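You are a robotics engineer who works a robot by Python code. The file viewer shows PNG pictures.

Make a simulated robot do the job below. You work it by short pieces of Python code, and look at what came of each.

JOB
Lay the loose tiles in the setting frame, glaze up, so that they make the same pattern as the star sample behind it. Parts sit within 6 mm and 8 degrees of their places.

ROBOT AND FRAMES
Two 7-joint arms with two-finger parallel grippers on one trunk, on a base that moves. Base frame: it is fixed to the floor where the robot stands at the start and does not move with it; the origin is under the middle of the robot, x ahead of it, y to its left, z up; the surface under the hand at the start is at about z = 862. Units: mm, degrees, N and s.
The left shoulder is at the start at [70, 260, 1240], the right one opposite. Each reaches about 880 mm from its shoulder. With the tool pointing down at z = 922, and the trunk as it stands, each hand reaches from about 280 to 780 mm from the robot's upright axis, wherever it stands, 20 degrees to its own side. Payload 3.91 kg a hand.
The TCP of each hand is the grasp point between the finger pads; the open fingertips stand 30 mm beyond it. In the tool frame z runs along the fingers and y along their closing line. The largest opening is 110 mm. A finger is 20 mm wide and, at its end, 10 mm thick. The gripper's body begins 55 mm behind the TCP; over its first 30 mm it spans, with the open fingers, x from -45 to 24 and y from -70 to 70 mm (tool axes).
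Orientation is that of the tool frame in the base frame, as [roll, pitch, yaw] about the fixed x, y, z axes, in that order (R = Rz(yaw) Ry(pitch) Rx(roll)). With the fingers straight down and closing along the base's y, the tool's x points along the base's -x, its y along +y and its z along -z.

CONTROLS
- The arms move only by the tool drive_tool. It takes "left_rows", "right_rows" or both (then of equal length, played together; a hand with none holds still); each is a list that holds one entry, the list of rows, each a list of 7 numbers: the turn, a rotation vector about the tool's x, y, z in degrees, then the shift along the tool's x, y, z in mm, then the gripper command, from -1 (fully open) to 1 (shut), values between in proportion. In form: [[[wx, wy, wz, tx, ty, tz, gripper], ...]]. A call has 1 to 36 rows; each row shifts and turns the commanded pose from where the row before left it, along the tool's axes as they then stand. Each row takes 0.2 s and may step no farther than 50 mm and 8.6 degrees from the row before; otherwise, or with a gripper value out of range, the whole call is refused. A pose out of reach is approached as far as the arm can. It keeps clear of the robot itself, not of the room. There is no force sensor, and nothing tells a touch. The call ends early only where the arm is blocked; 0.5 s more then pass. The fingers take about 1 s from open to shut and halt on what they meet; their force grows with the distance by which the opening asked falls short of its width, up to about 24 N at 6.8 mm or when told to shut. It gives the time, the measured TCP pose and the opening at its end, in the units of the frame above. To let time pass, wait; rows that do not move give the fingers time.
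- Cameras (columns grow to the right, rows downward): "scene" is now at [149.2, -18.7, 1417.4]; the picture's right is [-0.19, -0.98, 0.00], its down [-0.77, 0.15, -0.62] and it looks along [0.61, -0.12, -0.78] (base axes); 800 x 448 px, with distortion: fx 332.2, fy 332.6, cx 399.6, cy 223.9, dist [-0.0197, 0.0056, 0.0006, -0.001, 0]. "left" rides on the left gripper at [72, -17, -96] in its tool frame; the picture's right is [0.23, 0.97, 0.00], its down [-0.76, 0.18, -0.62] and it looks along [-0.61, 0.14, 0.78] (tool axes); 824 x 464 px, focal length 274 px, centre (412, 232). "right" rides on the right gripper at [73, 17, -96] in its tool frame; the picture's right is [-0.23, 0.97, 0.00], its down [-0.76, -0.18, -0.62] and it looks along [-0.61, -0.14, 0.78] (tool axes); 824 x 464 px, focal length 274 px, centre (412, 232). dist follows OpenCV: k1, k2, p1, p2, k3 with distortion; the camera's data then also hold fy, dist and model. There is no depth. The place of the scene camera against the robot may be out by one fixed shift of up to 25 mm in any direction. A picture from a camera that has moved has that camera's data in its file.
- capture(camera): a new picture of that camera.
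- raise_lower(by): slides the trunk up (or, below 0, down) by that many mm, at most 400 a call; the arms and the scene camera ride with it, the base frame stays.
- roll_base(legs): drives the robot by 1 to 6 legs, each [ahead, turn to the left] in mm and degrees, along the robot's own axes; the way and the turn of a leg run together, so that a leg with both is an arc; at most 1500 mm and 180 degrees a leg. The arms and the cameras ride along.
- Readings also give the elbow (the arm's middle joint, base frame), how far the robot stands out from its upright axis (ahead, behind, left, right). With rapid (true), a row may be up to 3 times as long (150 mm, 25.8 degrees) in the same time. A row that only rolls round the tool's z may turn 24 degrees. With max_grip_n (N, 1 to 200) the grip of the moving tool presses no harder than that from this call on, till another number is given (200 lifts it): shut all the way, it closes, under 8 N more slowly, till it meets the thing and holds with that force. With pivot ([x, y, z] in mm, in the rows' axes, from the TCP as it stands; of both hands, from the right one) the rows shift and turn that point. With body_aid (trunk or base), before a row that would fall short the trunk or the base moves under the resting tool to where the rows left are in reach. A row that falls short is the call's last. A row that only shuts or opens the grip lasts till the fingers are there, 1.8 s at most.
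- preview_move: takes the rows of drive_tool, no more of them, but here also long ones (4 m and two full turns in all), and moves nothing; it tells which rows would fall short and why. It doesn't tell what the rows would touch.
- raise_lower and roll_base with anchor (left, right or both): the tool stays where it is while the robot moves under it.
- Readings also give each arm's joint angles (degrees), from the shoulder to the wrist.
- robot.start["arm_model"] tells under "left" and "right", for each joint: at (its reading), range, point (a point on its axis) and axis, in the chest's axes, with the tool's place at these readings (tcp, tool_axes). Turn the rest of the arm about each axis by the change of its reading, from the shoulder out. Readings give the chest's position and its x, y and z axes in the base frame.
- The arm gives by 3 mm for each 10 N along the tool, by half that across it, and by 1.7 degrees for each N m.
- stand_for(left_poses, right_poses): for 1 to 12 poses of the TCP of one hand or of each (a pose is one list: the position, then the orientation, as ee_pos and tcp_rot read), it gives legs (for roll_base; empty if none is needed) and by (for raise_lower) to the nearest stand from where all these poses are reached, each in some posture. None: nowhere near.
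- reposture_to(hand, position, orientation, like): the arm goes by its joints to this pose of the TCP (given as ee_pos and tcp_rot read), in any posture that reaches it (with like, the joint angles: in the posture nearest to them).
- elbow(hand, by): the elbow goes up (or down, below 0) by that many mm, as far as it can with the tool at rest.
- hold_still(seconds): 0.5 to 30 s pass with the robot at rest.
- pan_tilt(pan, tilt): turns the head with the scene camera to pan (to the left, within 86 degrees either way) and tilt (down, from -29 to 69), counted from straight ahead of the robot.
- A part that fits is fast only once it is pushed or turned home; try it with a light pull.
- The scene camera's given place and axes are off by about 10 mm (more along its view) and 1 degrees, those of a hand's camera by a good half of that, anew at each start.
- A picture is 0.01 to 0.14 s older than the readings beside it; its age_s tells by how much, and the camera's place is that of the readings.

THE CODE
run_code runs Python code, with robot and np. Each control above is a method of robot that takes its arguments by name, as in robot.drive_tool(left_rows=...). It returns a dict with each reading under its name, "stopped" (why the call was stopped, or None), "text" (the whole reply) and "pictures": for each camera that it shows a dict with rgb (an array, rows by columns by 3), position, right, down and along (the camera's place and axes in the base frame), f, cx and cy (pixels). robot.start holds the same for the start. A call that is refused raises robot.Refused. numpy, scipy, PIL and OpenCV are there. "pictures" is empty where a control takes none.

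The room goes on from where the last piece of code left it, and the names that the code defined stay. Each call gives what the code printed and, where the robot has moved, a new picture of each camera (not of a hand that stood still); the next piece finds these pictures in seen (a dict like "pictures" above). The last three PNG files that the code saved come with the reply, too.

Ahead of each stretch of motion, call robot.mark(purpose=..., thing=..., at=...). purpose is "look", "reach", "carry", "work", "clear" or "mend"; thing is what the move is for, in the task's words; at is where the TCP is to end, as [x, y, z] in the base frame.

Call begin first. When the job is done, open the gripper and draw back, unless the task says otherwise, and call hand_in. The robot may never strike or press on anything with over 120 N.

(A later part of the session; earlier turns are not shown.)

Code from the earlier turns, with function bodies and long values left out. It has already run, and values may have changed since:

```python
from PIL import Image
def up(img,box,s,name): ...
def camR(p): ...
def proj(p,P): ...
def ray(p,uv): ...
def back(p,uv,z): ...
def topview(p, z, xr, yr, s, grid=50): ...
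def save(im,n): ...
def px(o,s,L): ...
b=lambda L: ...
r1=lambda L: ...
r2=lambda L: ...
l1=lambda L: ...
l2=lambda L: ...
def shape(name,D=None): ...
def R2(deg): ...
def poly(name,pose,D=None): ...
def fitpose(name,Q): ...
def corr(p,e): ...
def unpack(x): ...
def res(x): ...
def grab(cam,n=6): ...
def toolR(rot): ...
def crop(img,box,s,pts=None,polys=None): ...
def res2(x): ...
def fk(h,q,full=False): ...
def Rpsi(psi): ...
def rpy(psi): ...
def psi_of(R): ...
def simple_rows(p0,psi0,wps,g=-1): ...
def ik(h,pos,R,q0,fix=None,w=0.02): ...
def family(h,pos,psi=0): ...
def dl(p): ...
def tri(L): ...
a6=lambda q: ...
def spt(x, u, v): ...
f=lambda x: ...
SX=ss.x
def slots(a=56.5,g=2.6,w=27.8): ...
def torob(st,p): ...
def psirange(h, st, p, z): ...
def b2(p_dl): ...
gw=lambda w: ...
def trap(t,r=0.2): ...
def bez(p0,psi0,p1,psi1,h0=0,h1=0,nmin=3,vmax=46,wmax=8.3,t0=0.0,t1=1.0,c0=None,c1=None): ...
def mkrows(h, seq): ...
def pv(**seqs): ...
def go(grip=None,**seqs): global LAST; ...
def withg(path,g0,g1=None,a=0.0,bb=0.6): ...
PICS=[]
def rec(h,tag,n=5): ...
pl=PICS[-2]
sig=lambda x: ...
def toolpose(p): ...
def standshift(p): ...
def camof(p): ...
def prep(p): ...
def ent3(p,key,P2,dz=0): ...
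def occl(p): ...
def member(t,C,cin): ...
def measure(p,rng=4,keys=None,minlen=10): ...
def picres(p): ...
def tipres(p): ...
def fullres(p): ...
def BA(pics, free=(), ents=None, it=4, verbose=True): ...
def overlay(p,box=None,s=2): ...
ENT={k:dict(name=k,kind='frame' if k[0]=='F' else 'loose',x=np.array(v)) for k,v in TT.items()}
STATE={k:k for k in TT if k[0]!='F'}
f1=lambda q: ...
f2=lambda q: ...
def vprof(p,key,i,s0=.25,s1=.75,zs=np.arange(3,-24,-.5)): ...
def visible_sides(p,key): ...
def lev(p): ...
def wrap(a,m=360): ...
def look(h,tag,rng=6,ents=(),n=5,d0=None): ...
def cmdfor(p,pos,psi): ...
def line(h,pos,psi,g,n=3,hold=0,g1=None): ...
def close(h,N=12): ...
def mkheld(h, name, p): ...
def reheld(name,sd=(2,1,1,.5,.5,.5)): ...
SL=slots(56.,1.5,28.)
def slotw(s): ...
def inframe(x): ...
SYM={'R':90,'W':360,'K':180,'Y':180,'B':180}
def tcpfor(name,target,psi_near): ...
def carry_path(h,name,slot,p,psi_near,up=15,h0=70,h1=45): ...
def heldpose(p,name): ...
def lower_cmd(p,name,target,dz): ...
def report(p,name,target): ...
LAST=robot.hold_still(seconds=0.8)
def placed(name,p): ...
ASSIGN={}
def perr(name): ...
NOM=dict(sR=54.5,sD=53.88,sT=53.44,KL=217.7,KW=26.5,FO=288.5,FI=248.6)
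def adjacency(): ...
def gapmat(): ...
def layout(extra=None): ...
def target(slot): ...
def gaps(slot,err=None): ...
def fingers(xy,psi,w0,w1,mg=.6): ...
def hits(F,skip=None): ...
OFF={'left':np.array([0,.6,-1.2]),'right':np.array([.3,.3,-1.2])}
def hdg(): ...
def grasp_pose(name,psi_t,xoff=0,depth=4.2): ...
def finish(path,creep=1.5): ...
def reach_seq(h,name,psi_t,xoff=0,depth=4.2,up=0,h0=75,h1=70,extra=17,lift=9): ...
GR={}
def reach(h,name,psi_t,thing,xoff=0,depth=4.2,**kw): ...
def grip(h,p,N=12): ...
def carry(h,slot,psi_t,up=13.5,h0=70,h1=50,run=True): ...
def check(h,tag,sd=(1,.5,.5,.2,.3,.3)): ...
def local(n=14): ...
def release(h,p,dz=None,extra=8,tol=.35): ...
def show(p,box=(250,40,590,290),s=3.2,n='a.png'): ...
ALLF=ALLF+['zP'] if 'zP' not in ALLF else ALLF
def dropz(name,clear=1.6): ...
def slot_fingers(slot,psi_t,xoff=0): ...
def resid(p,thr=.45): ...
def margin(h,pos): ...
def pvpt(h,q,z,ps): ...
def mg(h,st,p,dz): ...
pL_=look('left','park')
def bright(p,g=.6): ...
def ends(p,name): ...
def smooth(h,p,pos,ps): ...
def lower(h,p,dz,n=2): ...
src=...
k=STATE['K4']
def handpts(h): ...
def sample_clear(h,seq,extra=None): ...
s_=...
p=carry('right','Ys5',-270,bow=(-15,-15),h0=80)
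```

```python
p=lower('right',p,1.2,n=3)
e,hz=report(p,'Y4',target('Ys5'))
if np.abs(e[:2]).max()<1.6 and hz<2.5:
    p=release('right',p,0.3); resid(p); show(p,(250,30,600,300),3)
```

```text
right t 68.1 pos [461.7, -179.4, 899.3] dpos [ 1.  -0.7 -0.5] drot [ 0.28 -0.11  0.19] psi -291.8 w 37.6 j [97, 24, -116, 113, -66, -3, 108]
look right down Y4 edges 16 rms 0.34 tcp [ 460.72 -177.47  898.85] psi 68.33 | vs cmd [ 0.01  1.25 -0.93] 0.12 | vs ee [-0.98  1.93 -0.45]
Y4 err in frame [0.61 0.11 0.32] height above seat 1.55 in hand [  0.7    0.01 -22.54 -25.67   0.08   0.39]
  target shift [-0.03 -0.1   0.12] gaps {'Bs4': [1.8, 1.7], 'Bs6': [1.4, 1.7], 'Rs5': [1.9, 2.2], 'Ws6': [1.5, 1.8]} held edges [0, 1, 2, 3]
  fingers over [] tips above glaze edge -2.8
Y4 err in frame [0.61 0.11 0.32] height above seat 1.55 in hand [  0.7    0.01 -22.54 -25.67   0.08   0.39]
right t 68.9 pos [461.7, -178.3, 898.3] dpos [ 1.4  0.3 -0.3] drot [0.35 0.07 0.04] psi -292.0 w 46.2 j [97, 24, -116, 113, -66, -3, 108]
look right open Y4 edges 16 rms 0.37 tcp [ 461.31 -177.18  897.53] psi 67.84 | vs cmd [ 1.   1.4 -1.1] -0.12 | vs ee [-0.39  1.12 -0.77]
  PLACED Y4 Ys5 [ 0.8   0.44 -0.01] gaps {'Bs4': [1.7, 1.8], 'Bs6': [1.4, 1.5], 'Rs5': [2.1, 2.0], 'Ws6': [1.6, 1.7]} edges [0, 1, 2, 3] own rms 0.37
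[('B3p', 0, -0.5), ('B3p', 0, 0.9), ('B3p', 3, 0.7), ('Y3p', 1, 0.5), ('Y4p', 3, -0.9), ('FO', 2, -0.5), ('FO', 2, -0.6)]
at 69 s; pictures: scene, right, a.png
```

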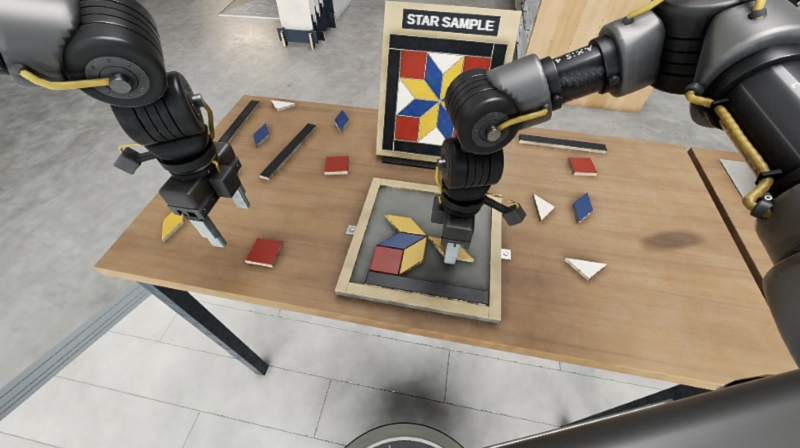

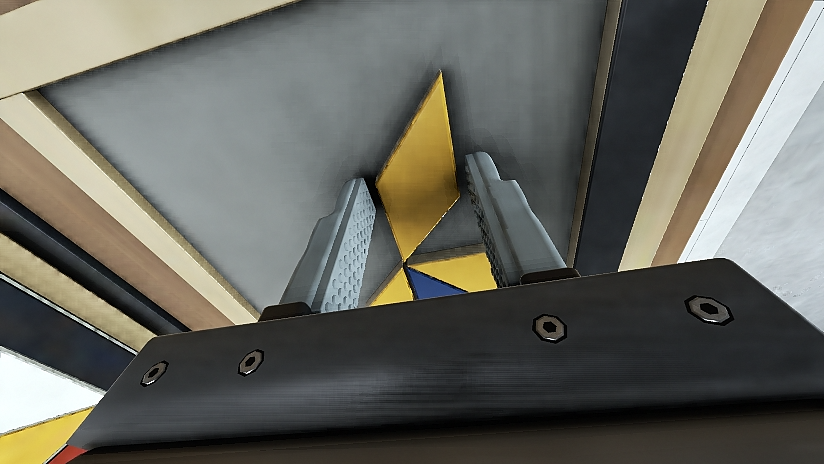

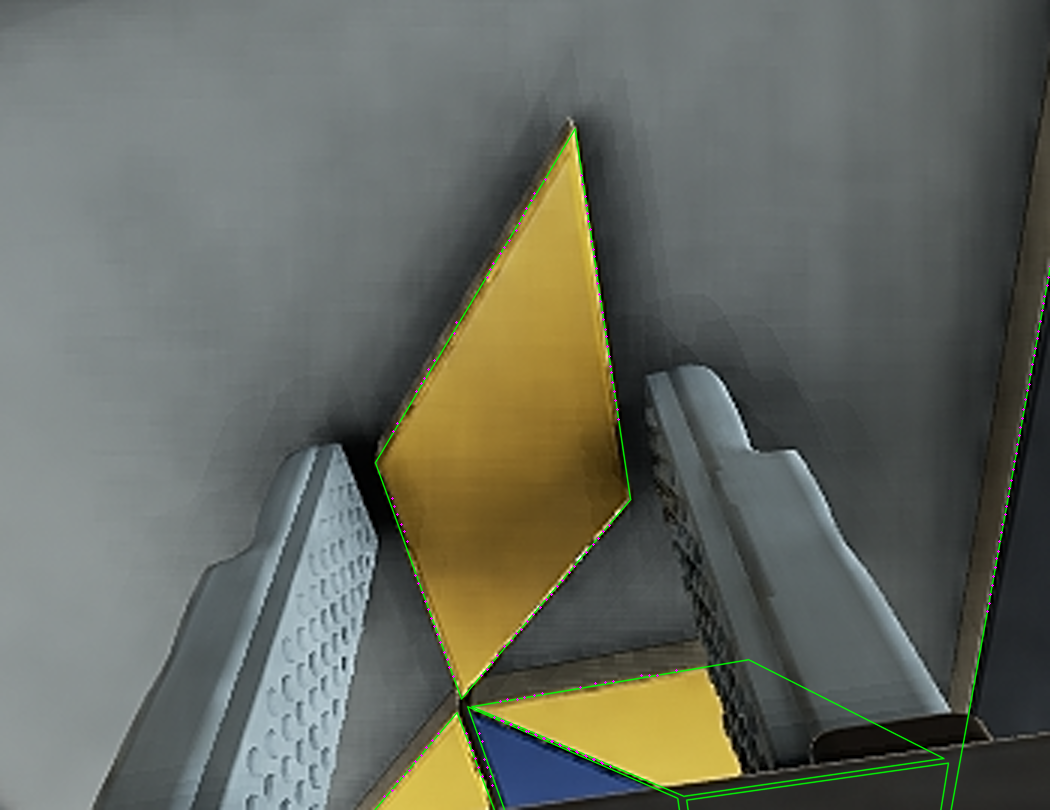

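```python
print(LAST['chest position'],LAST['head pan, tilt'],LAST['robot x, y, heading'])
BA(PICS,ALLF,it=2); print({n:perr(n) for n in ASSIGN})
OFF['right']=np.array([1.3,2.,-2.])
for xo in (0,5,10):
    s=reach_seq('right','R4',-171,xo,4.6); print(xo,len(s),pv(right=s)[:170])
```

```text
[-0.6, -0.3, 1233.7] [-10.8, 51.4] [-0.1, -3.5, 0.0]
rms px 0.15 n 1602 Mleft=[ 74.83 -18.2  -99.     0.39   0.12   0.12   0.34]±[0.16 0.11 0.17 0.03 0.03 0.03 0.08] Mright=[ 64.49  14.25 -88.55   0.42   0.65   0.22   0.2 ]±[0.19 0.12 0.2  0.04 0.03 0.04 0.11] Es=[-3.24 19.17 -6.8   0.6  -0.32 -0.3 ]±[1.25 1.26 1.14 0.07 0.06 0.05] sR=[54.43]±[0.05] sD=[53.81]±[0.05] sT=[53.56]±[0.04] KL=[217.63]±[0.24] KW=[26.37]±[0.05] FO=[288.6]±[0.2] FI=[248.91]±[0.17] zT=[859.74]±[0.2] zF=[868.08]±[0.2] fw=[9.84]±[0.06] fo=[1.36]±[0.08] zP=[871.65]±[0.2]
{'R3': array([-0.31, -0.46,  0.22]), 'Y3': array([ 0.3 , -0.21,  0.84]), 'Y2': array([0.76, 0.27, 0.28]), 'B3': array([ 0.26, -0.88, -0.14]), 'K4': array([-0.56,  0.6 ,  0.12]), 'Y4': array([ 0.77,  0.43, -0.02])}
R4 grasp at [ 638.11 -566.64  885.14] psi -193.6 finger hits []
0 19 right hand would fall short: row 17 (row 17: joint 3 at its end (1 is at the shoulder); short by 10.0 mm and 0.0 degrees; another posture of the arm reaches the last pose
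R4 grasp at [ 633.25 -565.47  885.14] psi -193.6 finger hits []
5 19 every row is in reach
R4 grasp at [ 628.39 -564.29  885.14] psi -193.6 finger hits []
10 19 every row is in reach
at 69 s; pictures: scene
```

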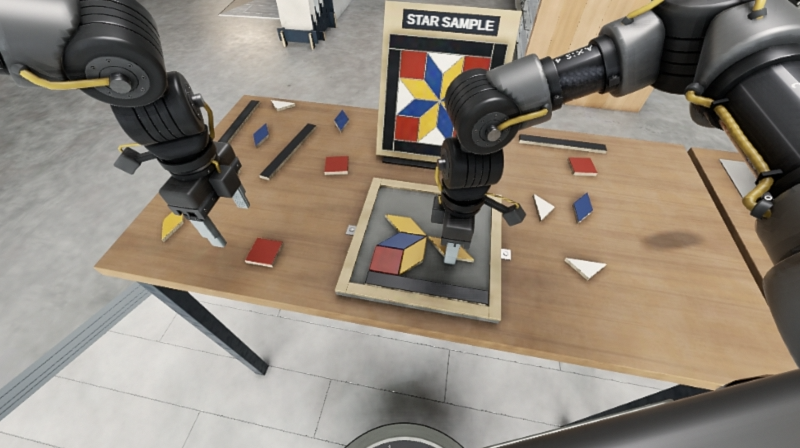

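```python
print(slot_fingers('Rs5',-180,11))
p=reach('right','R4',-171,'red square tile',xoff=11,depth=5.0,up=14); resid(p); show(p,(150,0,700,300),2.0)
```

```text
[]
R4 grasp at [ 627.42 -564.06  884.74] psi -193.6 finger hits []
  sample clearance 94.1
right t 73.1 pos [626.8, -565.4, 898.9] dpos [ 0.7  0.7 -1.8] drot [ 0.07 -0.12 -0.29] psi -193.6 w 71.5 j [89, 31, -142, 26, -58, 45, -67]
look right at R4 edges 12 rms 0.34 tcp [ 627.19 -563.14  899.12] psi 166.28 | vs cmd [ 1.07  2.91 -1.62] -0.10 | vs ee [0.39 2.26 0.22]
  to do (hand axes) [ -0.72  -1.11 -14.38   0.29]
[('Y2p', 0, 1.0), ('Y2p', 0, 0.7), ('Y2p', 3, 0.8), ('B4', 0, -0.5)]
at 73 s; pictures: scene, right, a.png
```

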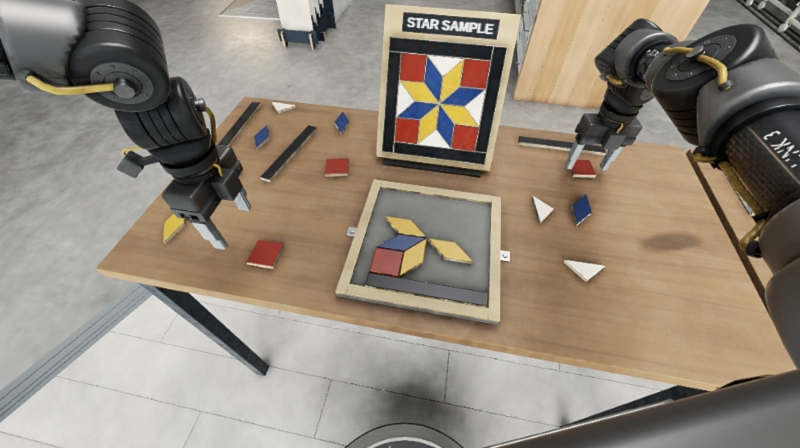

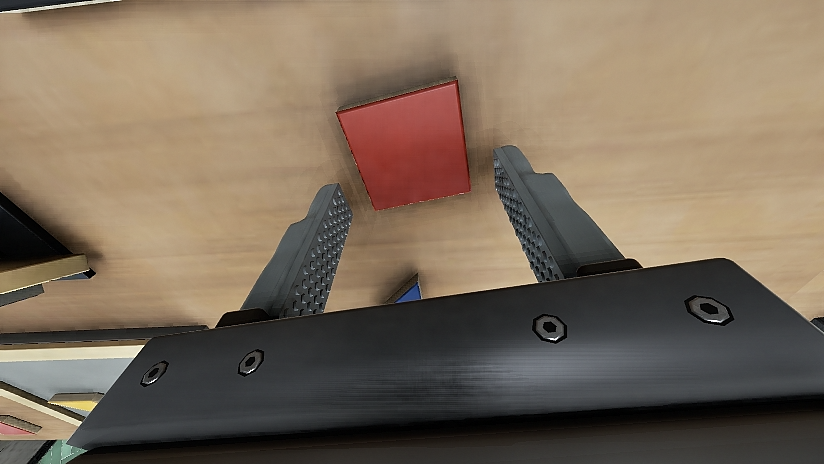

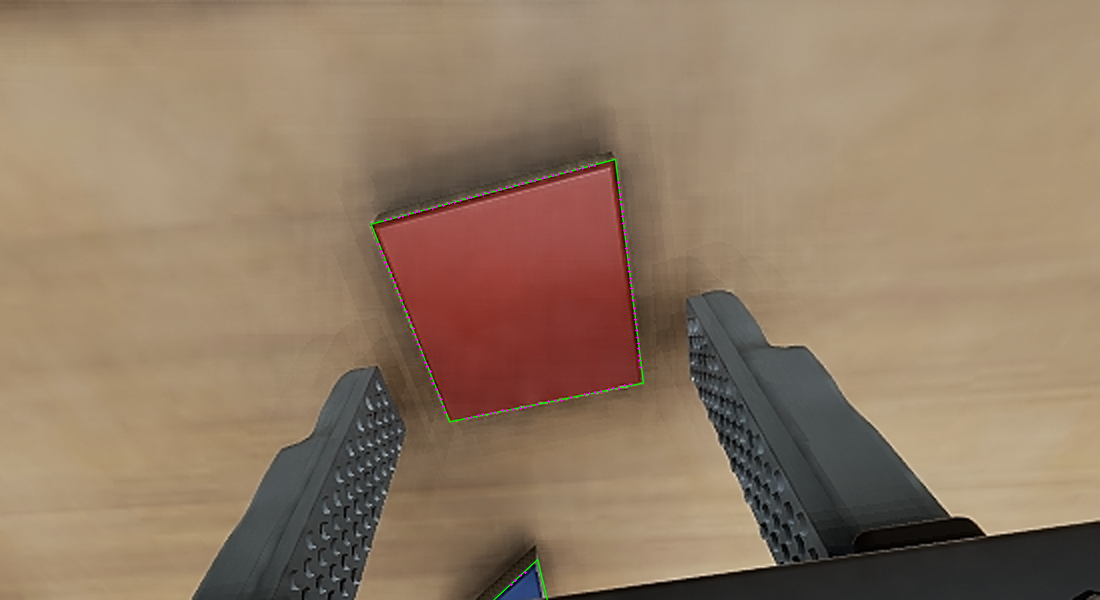

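```python
p=grip('right',p,16)
OFF['right']=np.array([.3,1.3,-1.1])
p=carry('right','Rs5',-180,bow=(-25,5),h0=65); resid(p); show(p,(100,0,700,300),2.3)
```

```text
right t 75.2 pos [628.1, -564.3, 886.3] dpos [ 1.   0.8 -0.1] drot [ 0.07 -0.12  0.02] psi -193.3 w 53.8 j [87, 30, -144, 24, -56, 47, -66]
  held [ -11.04    0.11 -180.1   -25.86   -0.02    0.28] edges [0, 1, 2, 3] rms 0.30 vs cmd [ 0.54  0.18 -0.86]
  sample clearance 110.9
right t 79.1 pos [398.9, -173.6, 911.6] dpos [ 0.6  1.1 -0.5] drot [0.07 0.19 0.28] psi -202.0 w 54.0 j [94, 25, -112, 126, -71, -8, 31]
look right hover R4 edges 29 rms 0.48 tcp [ 398.21 -172.96  911.27] psi 158.29 | vs cmd [-0.12  1.71 -0.85] 0.27 | vs ee [-0.69  0.64 -0.33]
R4 err in frame [-0.72  0.31  0.24] height above seat 13.77 in hand [ -10.97    0.07 -180.14  -25.79    0.15   -0.38]
  target shift [ 0.2  -0.35  0.07] gaps {'Bs4': [1.6, 1.4], 'Ys5*': [2.9, 2.7], 'Ks4*': [1.3, 1.5], 'Ks6': [1.7, 2.0]} held edges [0, 1, 2, 3]
  fingers over [] tips above glaze edge 9.6
[('B3p', 1, 0.6), ('B3p', 2, 0.9), ('Y2p', 1, 0.9), ('Y2p', 1, 0.9), ('Y2p', 2, 0.5), ('Y3p', 2, 0.5), ('R3p', 2, 1.8), ('R3p', 2, 2.0), ('R3p', 3, -0.7)]
at 79 s; pictures: scene, right, a.png
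```

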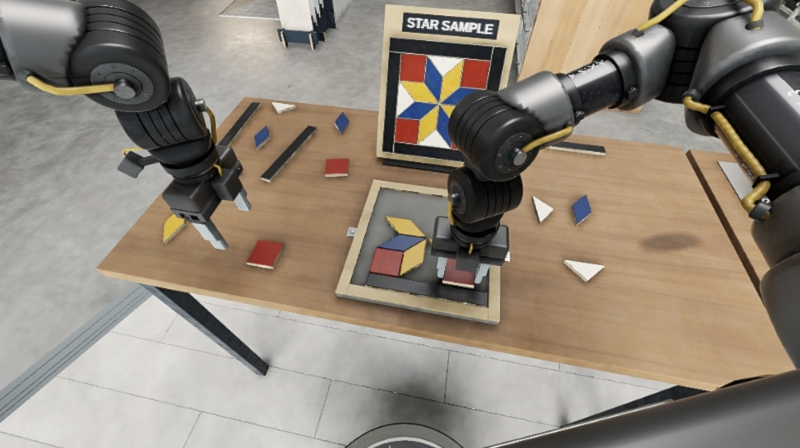

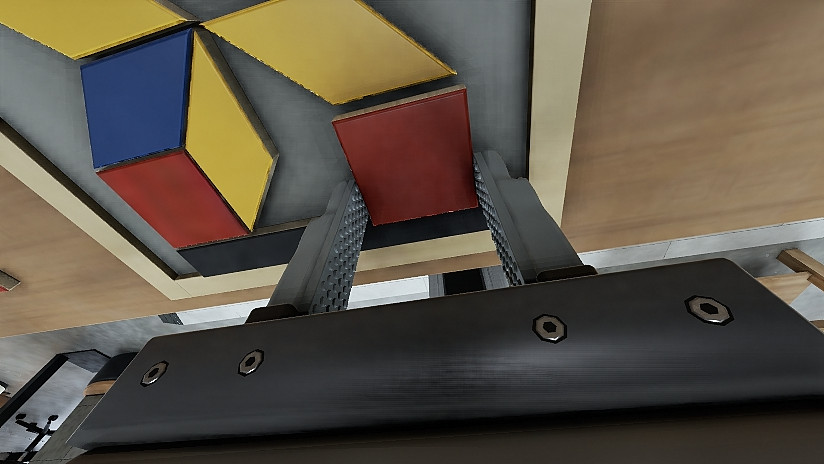

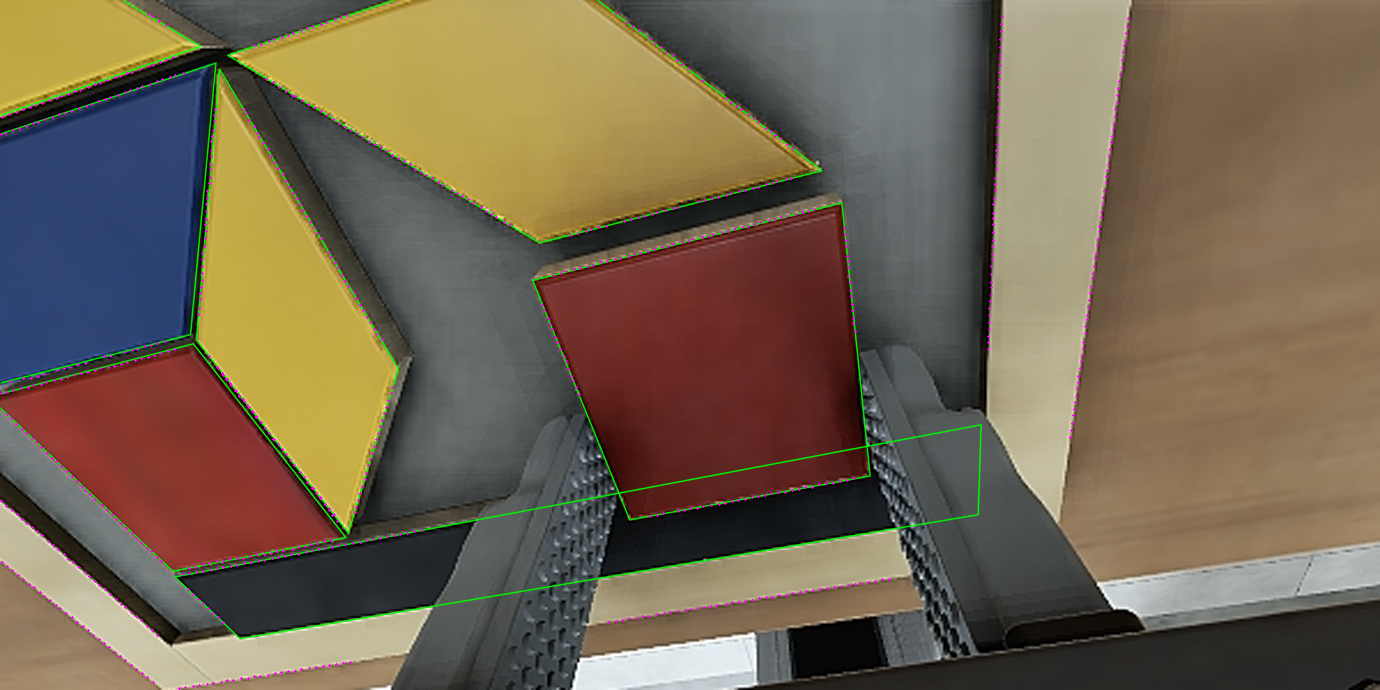

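```python
p=lower('right',p,1.2,n=3)
e,hz=report(p,'R4',target('Rs5'))
if np.abs(e[:2]).max()<1.6 and hz<2.5:
    p=release('right',p,0.3); resid(p,.6); show(p,(60,0,600,300),2.4)
```

```text
right t 80.3 pos [399.2, -175.6, 898.8] dpos [ 0.3 -0.4 -0.7] drot [0.08 0.19 0.01] psi -202.2 w 54.0 j [94, 25, -114, 125, -69, -9, 30]
look right down R4 edges 29 rms 0.54 tcp [ 399.23 -174.38  898.28] psi 157.82 | vs cmd [ 0.34  0.8  -1.26] 0.04 | vs ee [ 0.03  1.22 -0.52]
R4 err in frame [ 0.59 -0.64 -0.3 ] height above seat 0.76 in hand [ -10.84    0.03 -180.19  -25.85    0.2    -0.37]
  target shift [ 0.24 -0.37  0.08] gaps {'Bs4': [1.7, 2.2], 'Ys5*': [1.4, 1.7], 'Ks4*': [2.9, 2.5], 'Ks6': [1.3, 1.1]} held edges [0, 1, 2, 3]
  fingers over [] tips above glaze edge -3.3
R4 err in frame [ 0.59 -0.64 -0.3 ] height above seat 0.76 in hand [ -10.84    0.03 -180.19  -25.85    0.2    -0.37]
right t 81.2 pos [399.4, -174.5, 897.7] dpos [ 0.7  0.2 -1.3] drot [0.17 0.15 0.29] psi -202.0 w 62.8 j [94, 25, -114, 125, -69, -9, 30]
look right open R4 edges 30 rms 0.50 tcp [ 398.49 -174.38  897.93] psi 158.30 | vs cmd [-0.2   0.3  -1.04] 0.29 | vs ee [-0.91  0.12  0.23]
  PLACED R4 Rs5 [ 0.03 -1.25  0.17] gaps {'Bs4': [1.9, 2.1], 'Ys5*': [2.4, 2.3], 'Ks4*': [1.9, 1.9], 'Ks6': [1.0, 1.1]} edges [0, 1, 2, 3] own rms 0.19
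[('B3p', 2, 0.7), ('B3p', 3, 0.9), ('Y2p', 1, 0.7), ('R3p', 2, 2.2), ('R3p', 2, 2.0), ('K4p', 0, 1.2)]
at 81 s; pictures: scene, right, a.png
```

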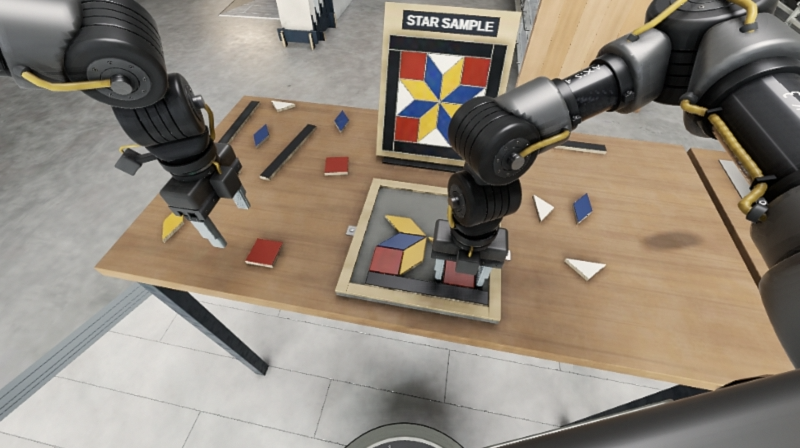

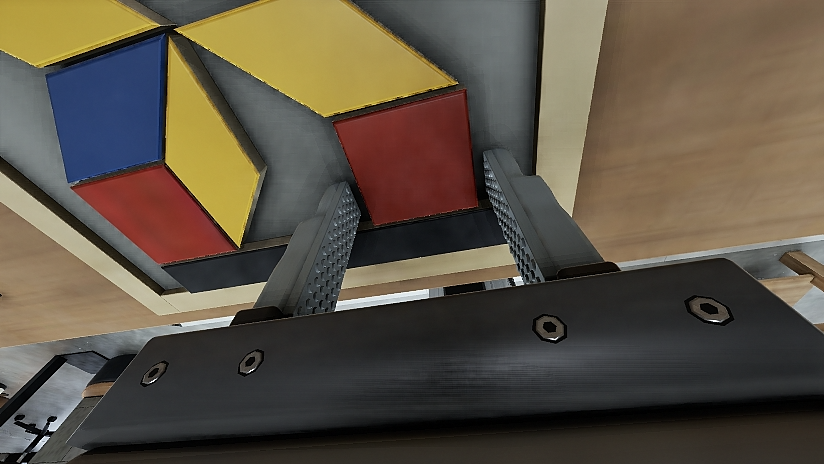

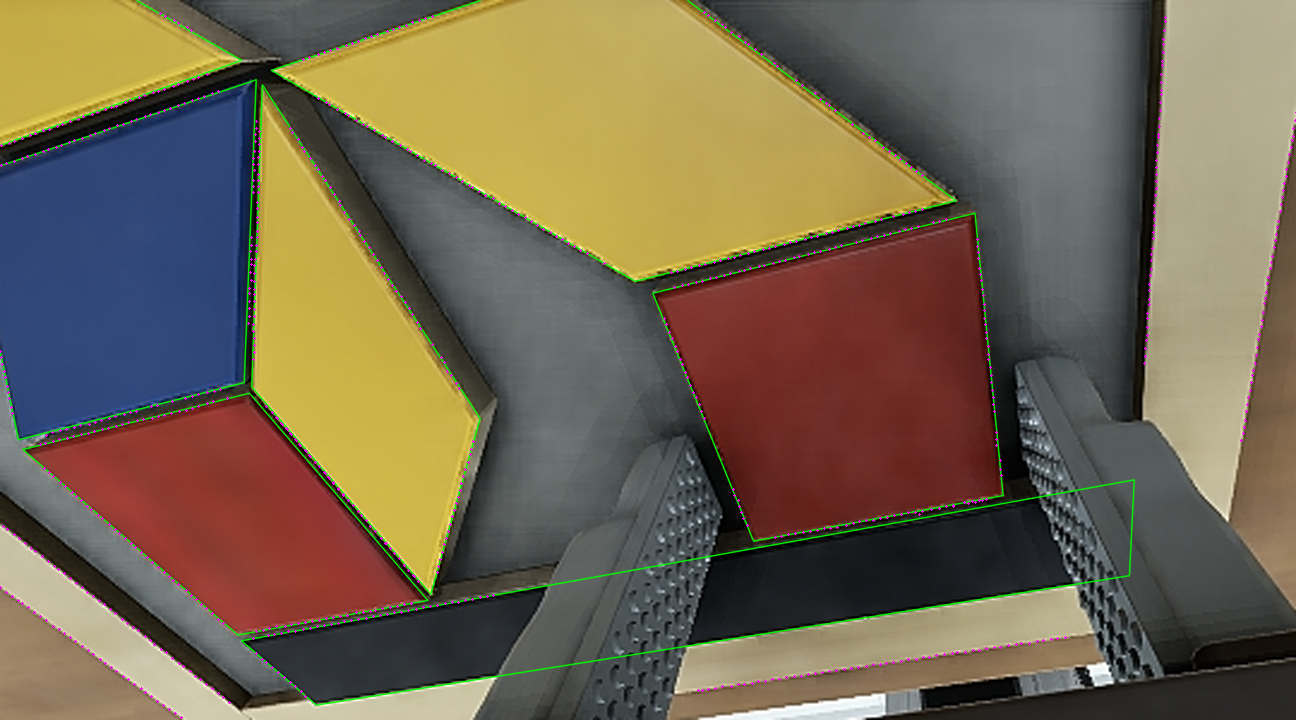

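```python
pw=[q for q in PICS if q['cam']=='right' and q['tag']=='way'][0]
for a_,b_,c_ in (((222,122),(212,121),(212,44)),((260,187),(262,188),(275,106))):
    print(tri([(camof(pL_),np.array(a_,float)),(camof(pl),np.array(b_,float)),(camof(pw),np.array(c_,float))]))
BA(PICS,ALLF,it=2); print({n:perr(n) for n in ASSIGN})
NOM['FI']=248.8; exec(open('act.py').read())
OFF['right']=np.array([.8,1.5,-1.4])
p=reach('right','B4',-175,'blue rhombus tile',depth=3.8)
p=grip('right',p)
OFF['right']=np.array([.2,1.,-1.1])
p=carry('right','Bs4',-135,up=13); resid(p,.6); show(p,(100,0,700,300),2.3)
```

```text
(array([-58.11, 106.83, 257.06]), [[1.4, -0.3], [-0.1, 0.4], [-1.0, 0.4]])
(array([ -55.65, -111.43,  264.12]), [[-0.4, 0.3], [-0.9, -0.2], [1.1, -0.4]])
rms px 0.15 n 1822 Mleft=[ 74.95 -18.23 -99.11   0.41   0.12   0.12   0.39]±[0.16 0.11 0.16 0.03 0.03 0.03 0.07] Mright=[ 64.45  14.16 -88.6    0.4    0.63   0.22   0.13]±[0.16 0.1  0.16 0.03 0.03 0.03 0.09] Es=[-3.28 19.17 -6.9   0.59 -0.32 -0.3 ]±[1.24 1.25 1.13 0.07 0.06 0.05] sR=[54.42]±[0.04] sD=[53.89]±[0.04] sT=[53.57]±[0.04] KL=[217.6]±[0.23] KW=[26.38]±[0.04] FO=[288.57]±[0.19] FI=[248.9]±[0.16] zT=[859.8]±[0.18] zF=[868.16]±[0.18] fw=[9.84]±[0.06] fo=[1.39]±[0.07] zP=[871.78]±[0.18]
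{'R3': array([-0.31, -0.43,  0.2 ]), 'Y3': array([ 0.37, -0.17,  0.8 ]), 'Y2': array([0.7 , 0.18, 0.37]), 'B3': array([ 0.05, -0.4 ,  0.26]), 'K4': array([-0.52,  0.28,  0.15]), 'Y4': array([0.78, 0.47, 0.12]), 'R4': array([ 0.  , -1.25,  0.2 ])}
B4 grasp at [ 517.02 -496.75  886.  ] psi -198.2 finger hits []
  sample clearance 150.9
right t 84.8 pos [517.2, -497.6, 885.4] dpos [ 1.   0.7 -2. ] drot [0.35 0.1  0.04] psi -198.2 w 54.8 j [97, 54, -123, 83, -63, 7, -42]
look right at B4 edges 20 rms 0.35 tcp [ 517.04 -497.79  886.63] psi 161.81 | vs cmd [ 0.82  0.46 -0.77] 0.05 | vs ee [-0.16 -0.19  1.23]
  to do (hand axes) [ 1.32 -1.08 -0.63 -0.36]
right t 86.0 pos [515.6, -496.1, 885.2] dpos [ 0.3  0.7 -1.6] drot [0.25 0.13 0.2 ] psi -198.6 w 37.6 j [97, 54, -123, 84, -63, 7, -42]
  held [ -0.2    0.05 157.71 -25.42   0.09   0.74] edges [0, 1, 2, 3] rms 0.37 vs cmd [ 1.16  1.5  -1.7 ]
  sample clearance 122.2
right t 89.5 pos [445.4, -142.7, 910.6] dpos [ 1.3 -1.  -0.7] drot [0.09 0.04 0.07] psi -156.9 w 37.4 j [96, 19, -114, 114, -68, -3, -20]
look right hover B4 edges 27 rms 0.20 tcp [ 444.57 -142.26  909.78] psi -156.79 | vs cmd [ 0.43 -0.53 -1.52] 0.08 | vs ee [-0.83  0.44 -0.82]
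B4 err in frame [ 0.61 -1.11 -0.21] height above seat 12.54 in hand [ -0.17  -0.13 157.4  -25.48  -0.26   0.72]
  target shift [-0.45 -0.51  0.47] gaps {'Ys3*': [3.0, 3.4], 'Ys5*': [0.5, 0.6], 'Rs5*': [1.0, 1.0], 'Ws4': [2.2, 2.2]} held edges [0, 1, 2, 3]
  fingers over ['Y3', 'Y4', 'R4'] tips above glaze edge 8.0
[]
at 90 s; pictures: scene, right, a.png
```

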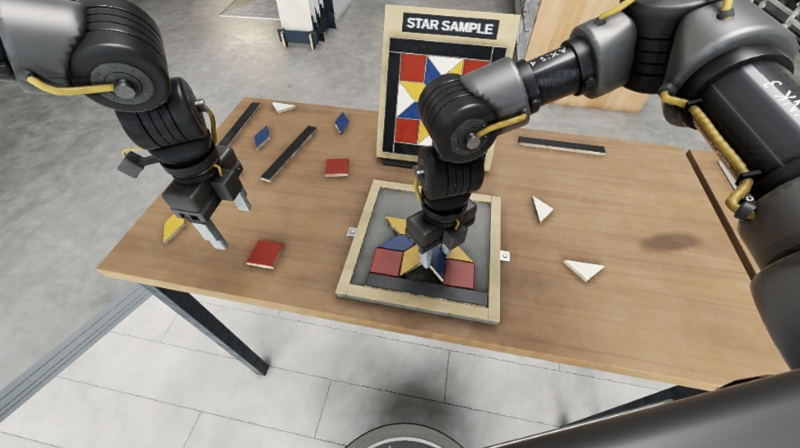

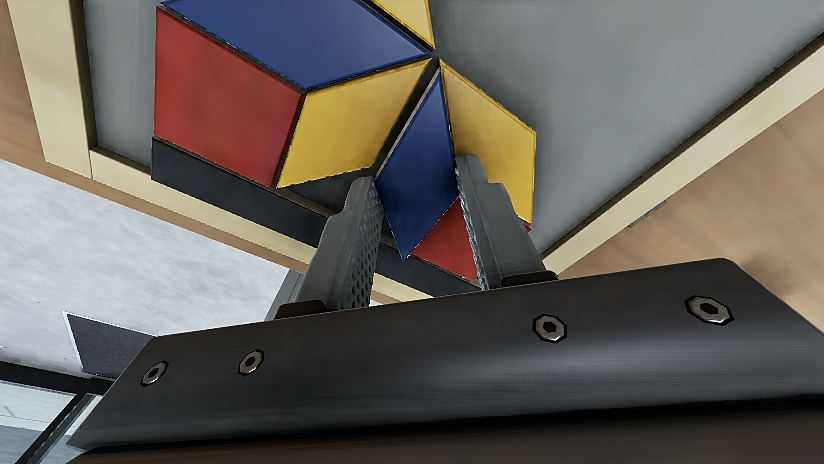

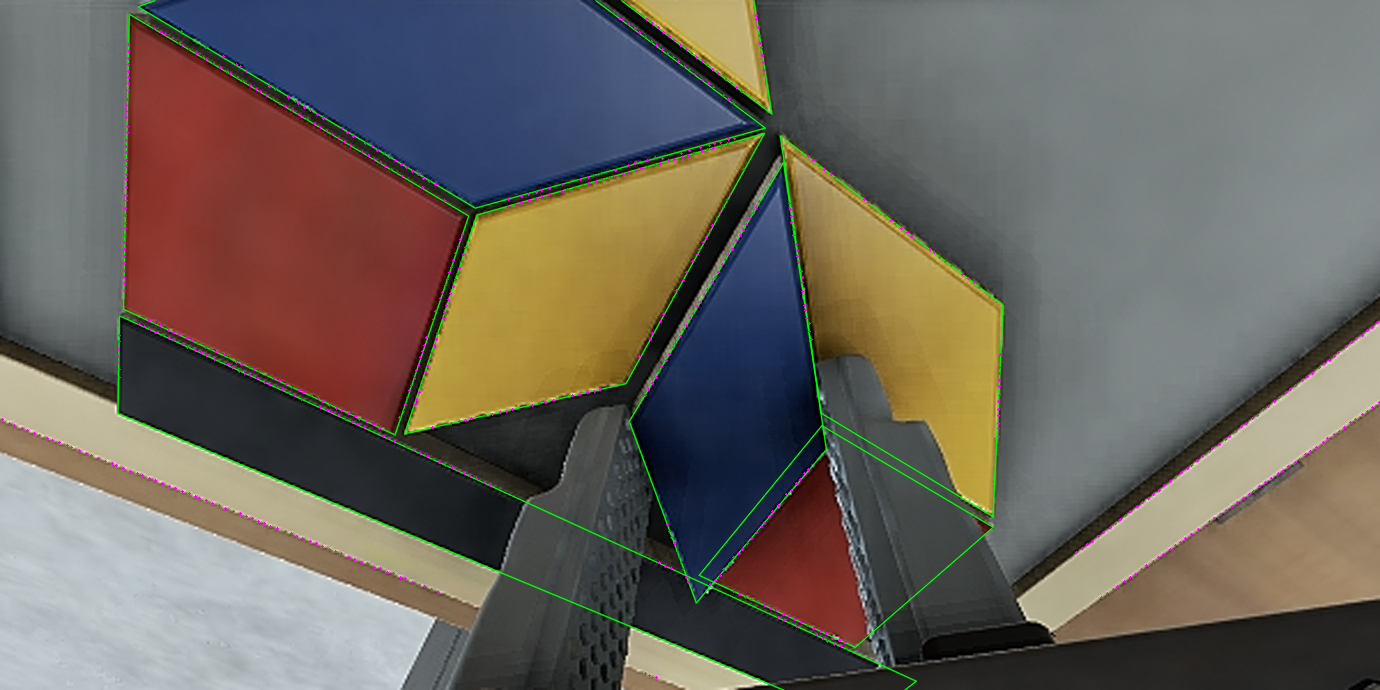

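```python
def mingap(p,name):
    slot=ASSIGN[name]; hp,hz=heldpose(p,name); e=inframe(hp)-SL[slot]; e[2]=wrap(e[2],SYM[name[0]])
    return min([min(v) for k,v in gaps(slot,e).items() if k.endswith('*')] or [9])
def drop_in(h,p,clear=1.5):
    name=GR[h][0]; p=lower(h,p,dropz(name,clear+.4)); x0=ENT[PICS[-2]['state'][name]]['x']; x1=ENT[STATE[name]]['x']
    ok=mingap(p,name)>.1 and abs(x1[3]-x0[3])<.6 and np.abs(x1[4:]-x0[4:]).max()<.9
    if not ok: print('NOT RELEASED'); return p
    return release(h,p,dropz(name,clear))
p=drop_in('right',p); resid(p,.6); show(p,(130,0,600,300),2.6)
```

```text
right t 90.4 pos [445.4, -141.3, 904.6] dpos [ 1.4 -0.8 -0.6] drot [ 0.09  0.04 -0.14] psi -156.7 w 37.4 j [95, 19, -114, 114, -67, -4, -20]
look right down B4 edges 26 rms 0.19 tcp [ 444.75 -140.52  903.62] psi -156.79 | vs cmd [ 0.75 -0.05 -1.56] -0.13 | vs ee [-0.65  0.78 -0.98]
B4 err in frame [ 0.    0.39 -0.08] height above seat 6.53 in hand [ -0.11  -0.04 157.54 -25.3   -0.26   0.46]
  target shift [-0.43 -0.5   0.48] gaps {'Ys3*': [1.5, 1.8], 'Ys5*': [2.0, 2.2], 'Rs5*': [2.4, 2.5], 'Ws4': [1.7, 1.8]} held edges [0, 1, 2, 3]
  fingers over ['Y3', 'Y4', 'R4'] tips above glaze edge 1.8
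right t 91.3 pos [444.0, -141.2, 902.5] dpos [ 0.1 -0.5 -2.3] drot [ 0.09  0.04 -0.15] psi -156.6 w 46.5 j [95, 19, -114, 114, -67, -4, -20]
look right open B4 edges 29 rms 0.34 tcp [ 444.03 -140.12  902.99] psi -156.85 | vs cmd [ 0.12  0.57 -1.83] -0.21 | vs ee [0.03 1.08 0.49]
  PLACED B4 Bs4 [-1.99 -0.3   0.28] gaps {'Ys3*': [1.6, 2.1], 'Ys5*': [2.9, 3.1], 'Rs5*': [2.3, 2.3], 'Ws4': [1.4, 1.4]} edges [0, 1, 2, 3] own rms 0.12
[('K4p', 0, 2.0)]
at 91 s; pictures: scene, right, a.png
```

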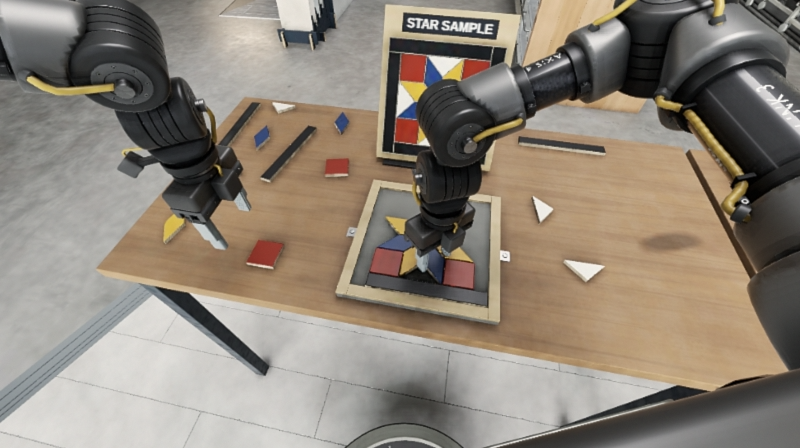

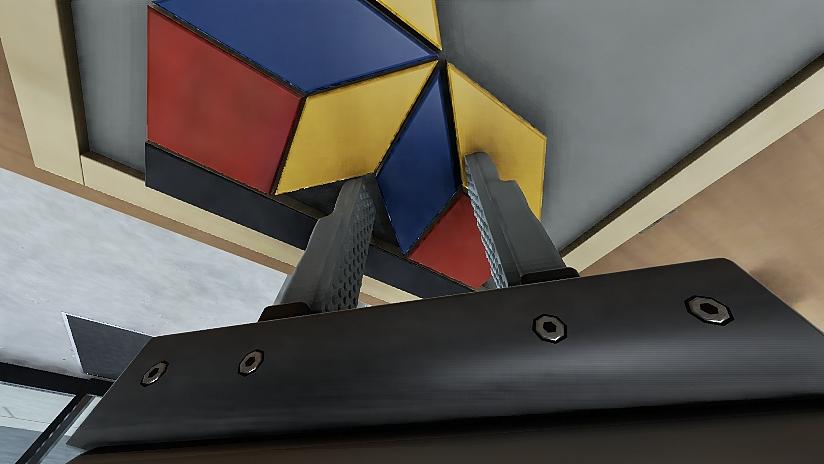

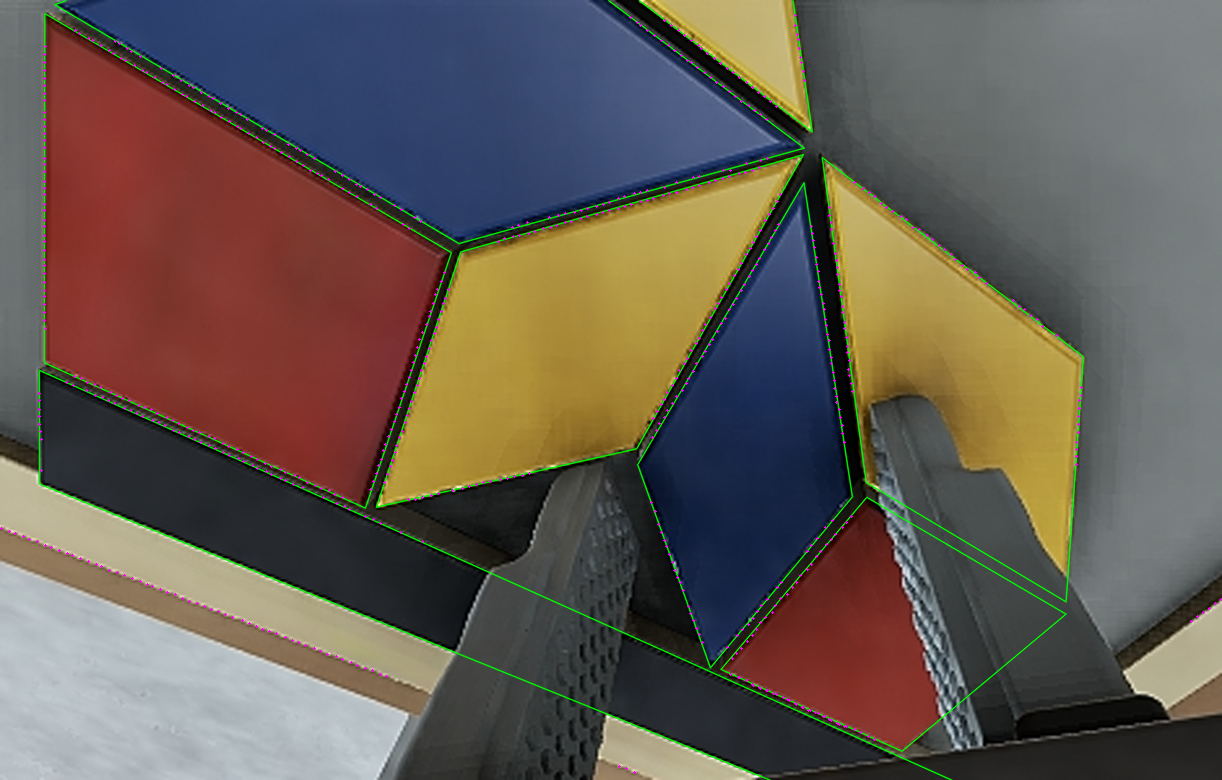

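```python
BA(PICS,ALLF,it=2,verbose=False); print({n:perr(n) for n in ASSIGN})
OFF['right']=np.array([.8,1.,-1.3])
p=reach('right','W3',-171,'white triangle tile',depth=4.0); show(p,(280,60,560,280),3,'b.png')
p=grip('right',p); show(p,(280,60,560,280),3,'a.png')
save(np.hstack([np.array(Image.open('b.png')),np.array(Image.open('a.png'))]),'a.png'); import os; os.remove('b.png')
```

```text
{'R3': array([-0.29, -0.43,  0.2 ]), 'Y3': array([ 0.37, -0.12,  0.8 ]), 'Y2': array([0.69, 0.2 , 0.38]), 'B3': array([ 0.08, -0.37,  0.31]), 'K4': array([-0.49,  0.19,  0.17]), 'Y4': array([0.86, 0.53, 0.12]), 'R4': array([ 0.05, -1.23,  0.23]), 'B4': array([-2.04, -0.31,  0.28])}
W3 grasp at [ 532.15 -415.41  885.78] psi -193.1 finger hits []
  sample clearance 93.5
right t 94.3 pos [532.6, -417.7, 885.8] dpos [ 1.2 -1.3 -1.3] drot [0.14 0.17 0.  ] psi -193.1 w 54.2 j [96, 47, -122, 88, -63, 5, -36]
look right at W3 edges 18 rms 0.41 tcp [ 532.1  -417.01  885.69] psi 166.95 | vs cmd [ 0.75 -0.6  -1.39] 0.06 | vs ee [-0.5   0.69 -0.11]
  to do (hand axes) [ 0.62 -1.34  0.09 -0.03]
right t 95.8 pos [531.8, -415.4, 884.7] dpos [ 0.7 -0.4 -2.5] drot [0.14 0.17 0.14] psi -193.1 w 36.7 j [96, 47, -121, 89, -63, 5, -35]
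  held [ -0.4    0.19  -0.14 -25.35   0.11   0.17] edges [0, 1, 2] rms 0.40 vs cmd [ 0.51  0.05 -2.09]
at 96 s; pictures: scene, right, a.png
```

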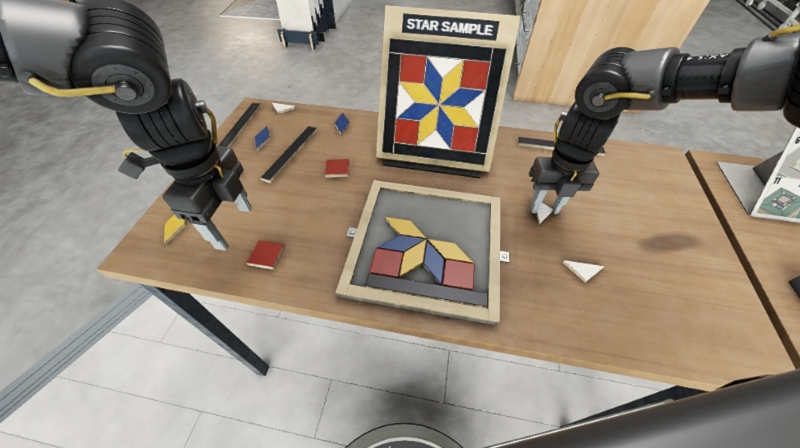

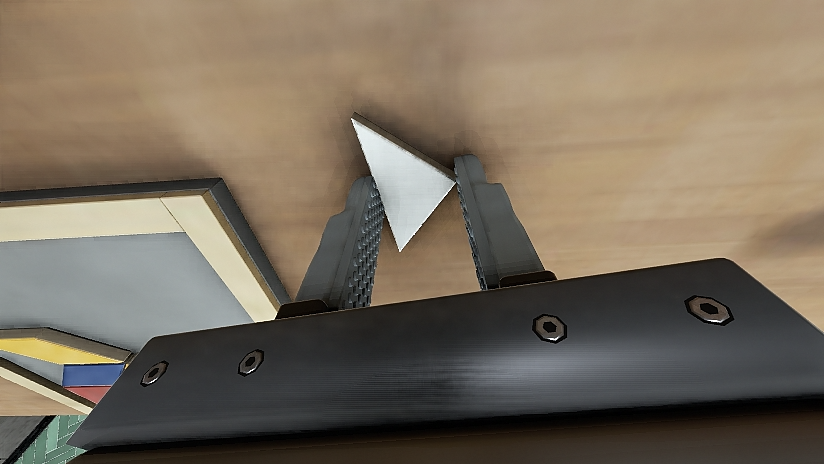

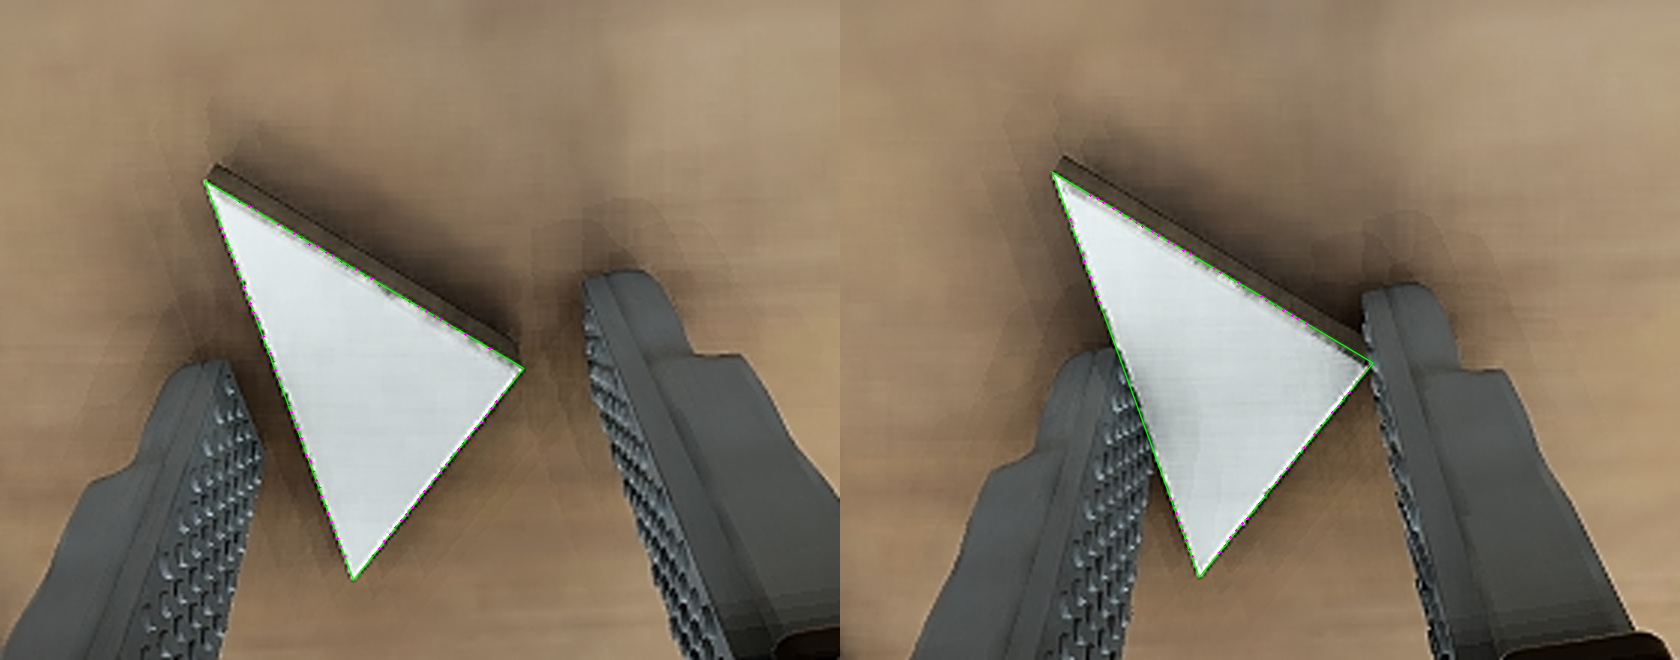

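```python
OFF['right']=np.array([.4,.4,-1.4])
p=carry('right','Ws4',-90,up=13); resid(p,.6); show(p,(200,0,650,300),2.8)
```

```text
sample clearance 87.0
right t 99.1 pos [426.8, -112.2, 909.6] dpos [ 1.3 -1.  -2. ] drot [ 0.15 -0.17 -0.  ] psi -111.7 w 36.7 j [97, 14, -115, 116, -66, -4, -59]
look right hover W3 edges 25 rms 0.32 tcp [ 426.41 -112.16  909.53] psi -111.66 | vs cmd [ 0.93 -1.   -2.03] 0.03 | vs ee [-0.39  0.04 -0.07]
W3 err in frame [ 0.91 -0.98 -0.03] height above seat 12.40 in hand [ -0.43   0.08  -0.21 -25.35   0.11   0.15]
  target shift [-0.72  0.82  0.32] gaps {'Ys3*': [1.3, 1.8], 'Bs4*': [0.1, 0.1], 'Ks4*': [2.1, 2.2]} held edges [0, 2]
  fingers over ['Y3', 'B4', 'K4'] tips above glaze edge 7.8
[('R3p', 2, -0.7), ('R4p', 0, -0.7), ('R4p', 0, -0.7), ('R4p', 1, -0.8)]
at 99 s; pictures: scene, right, a.png
```

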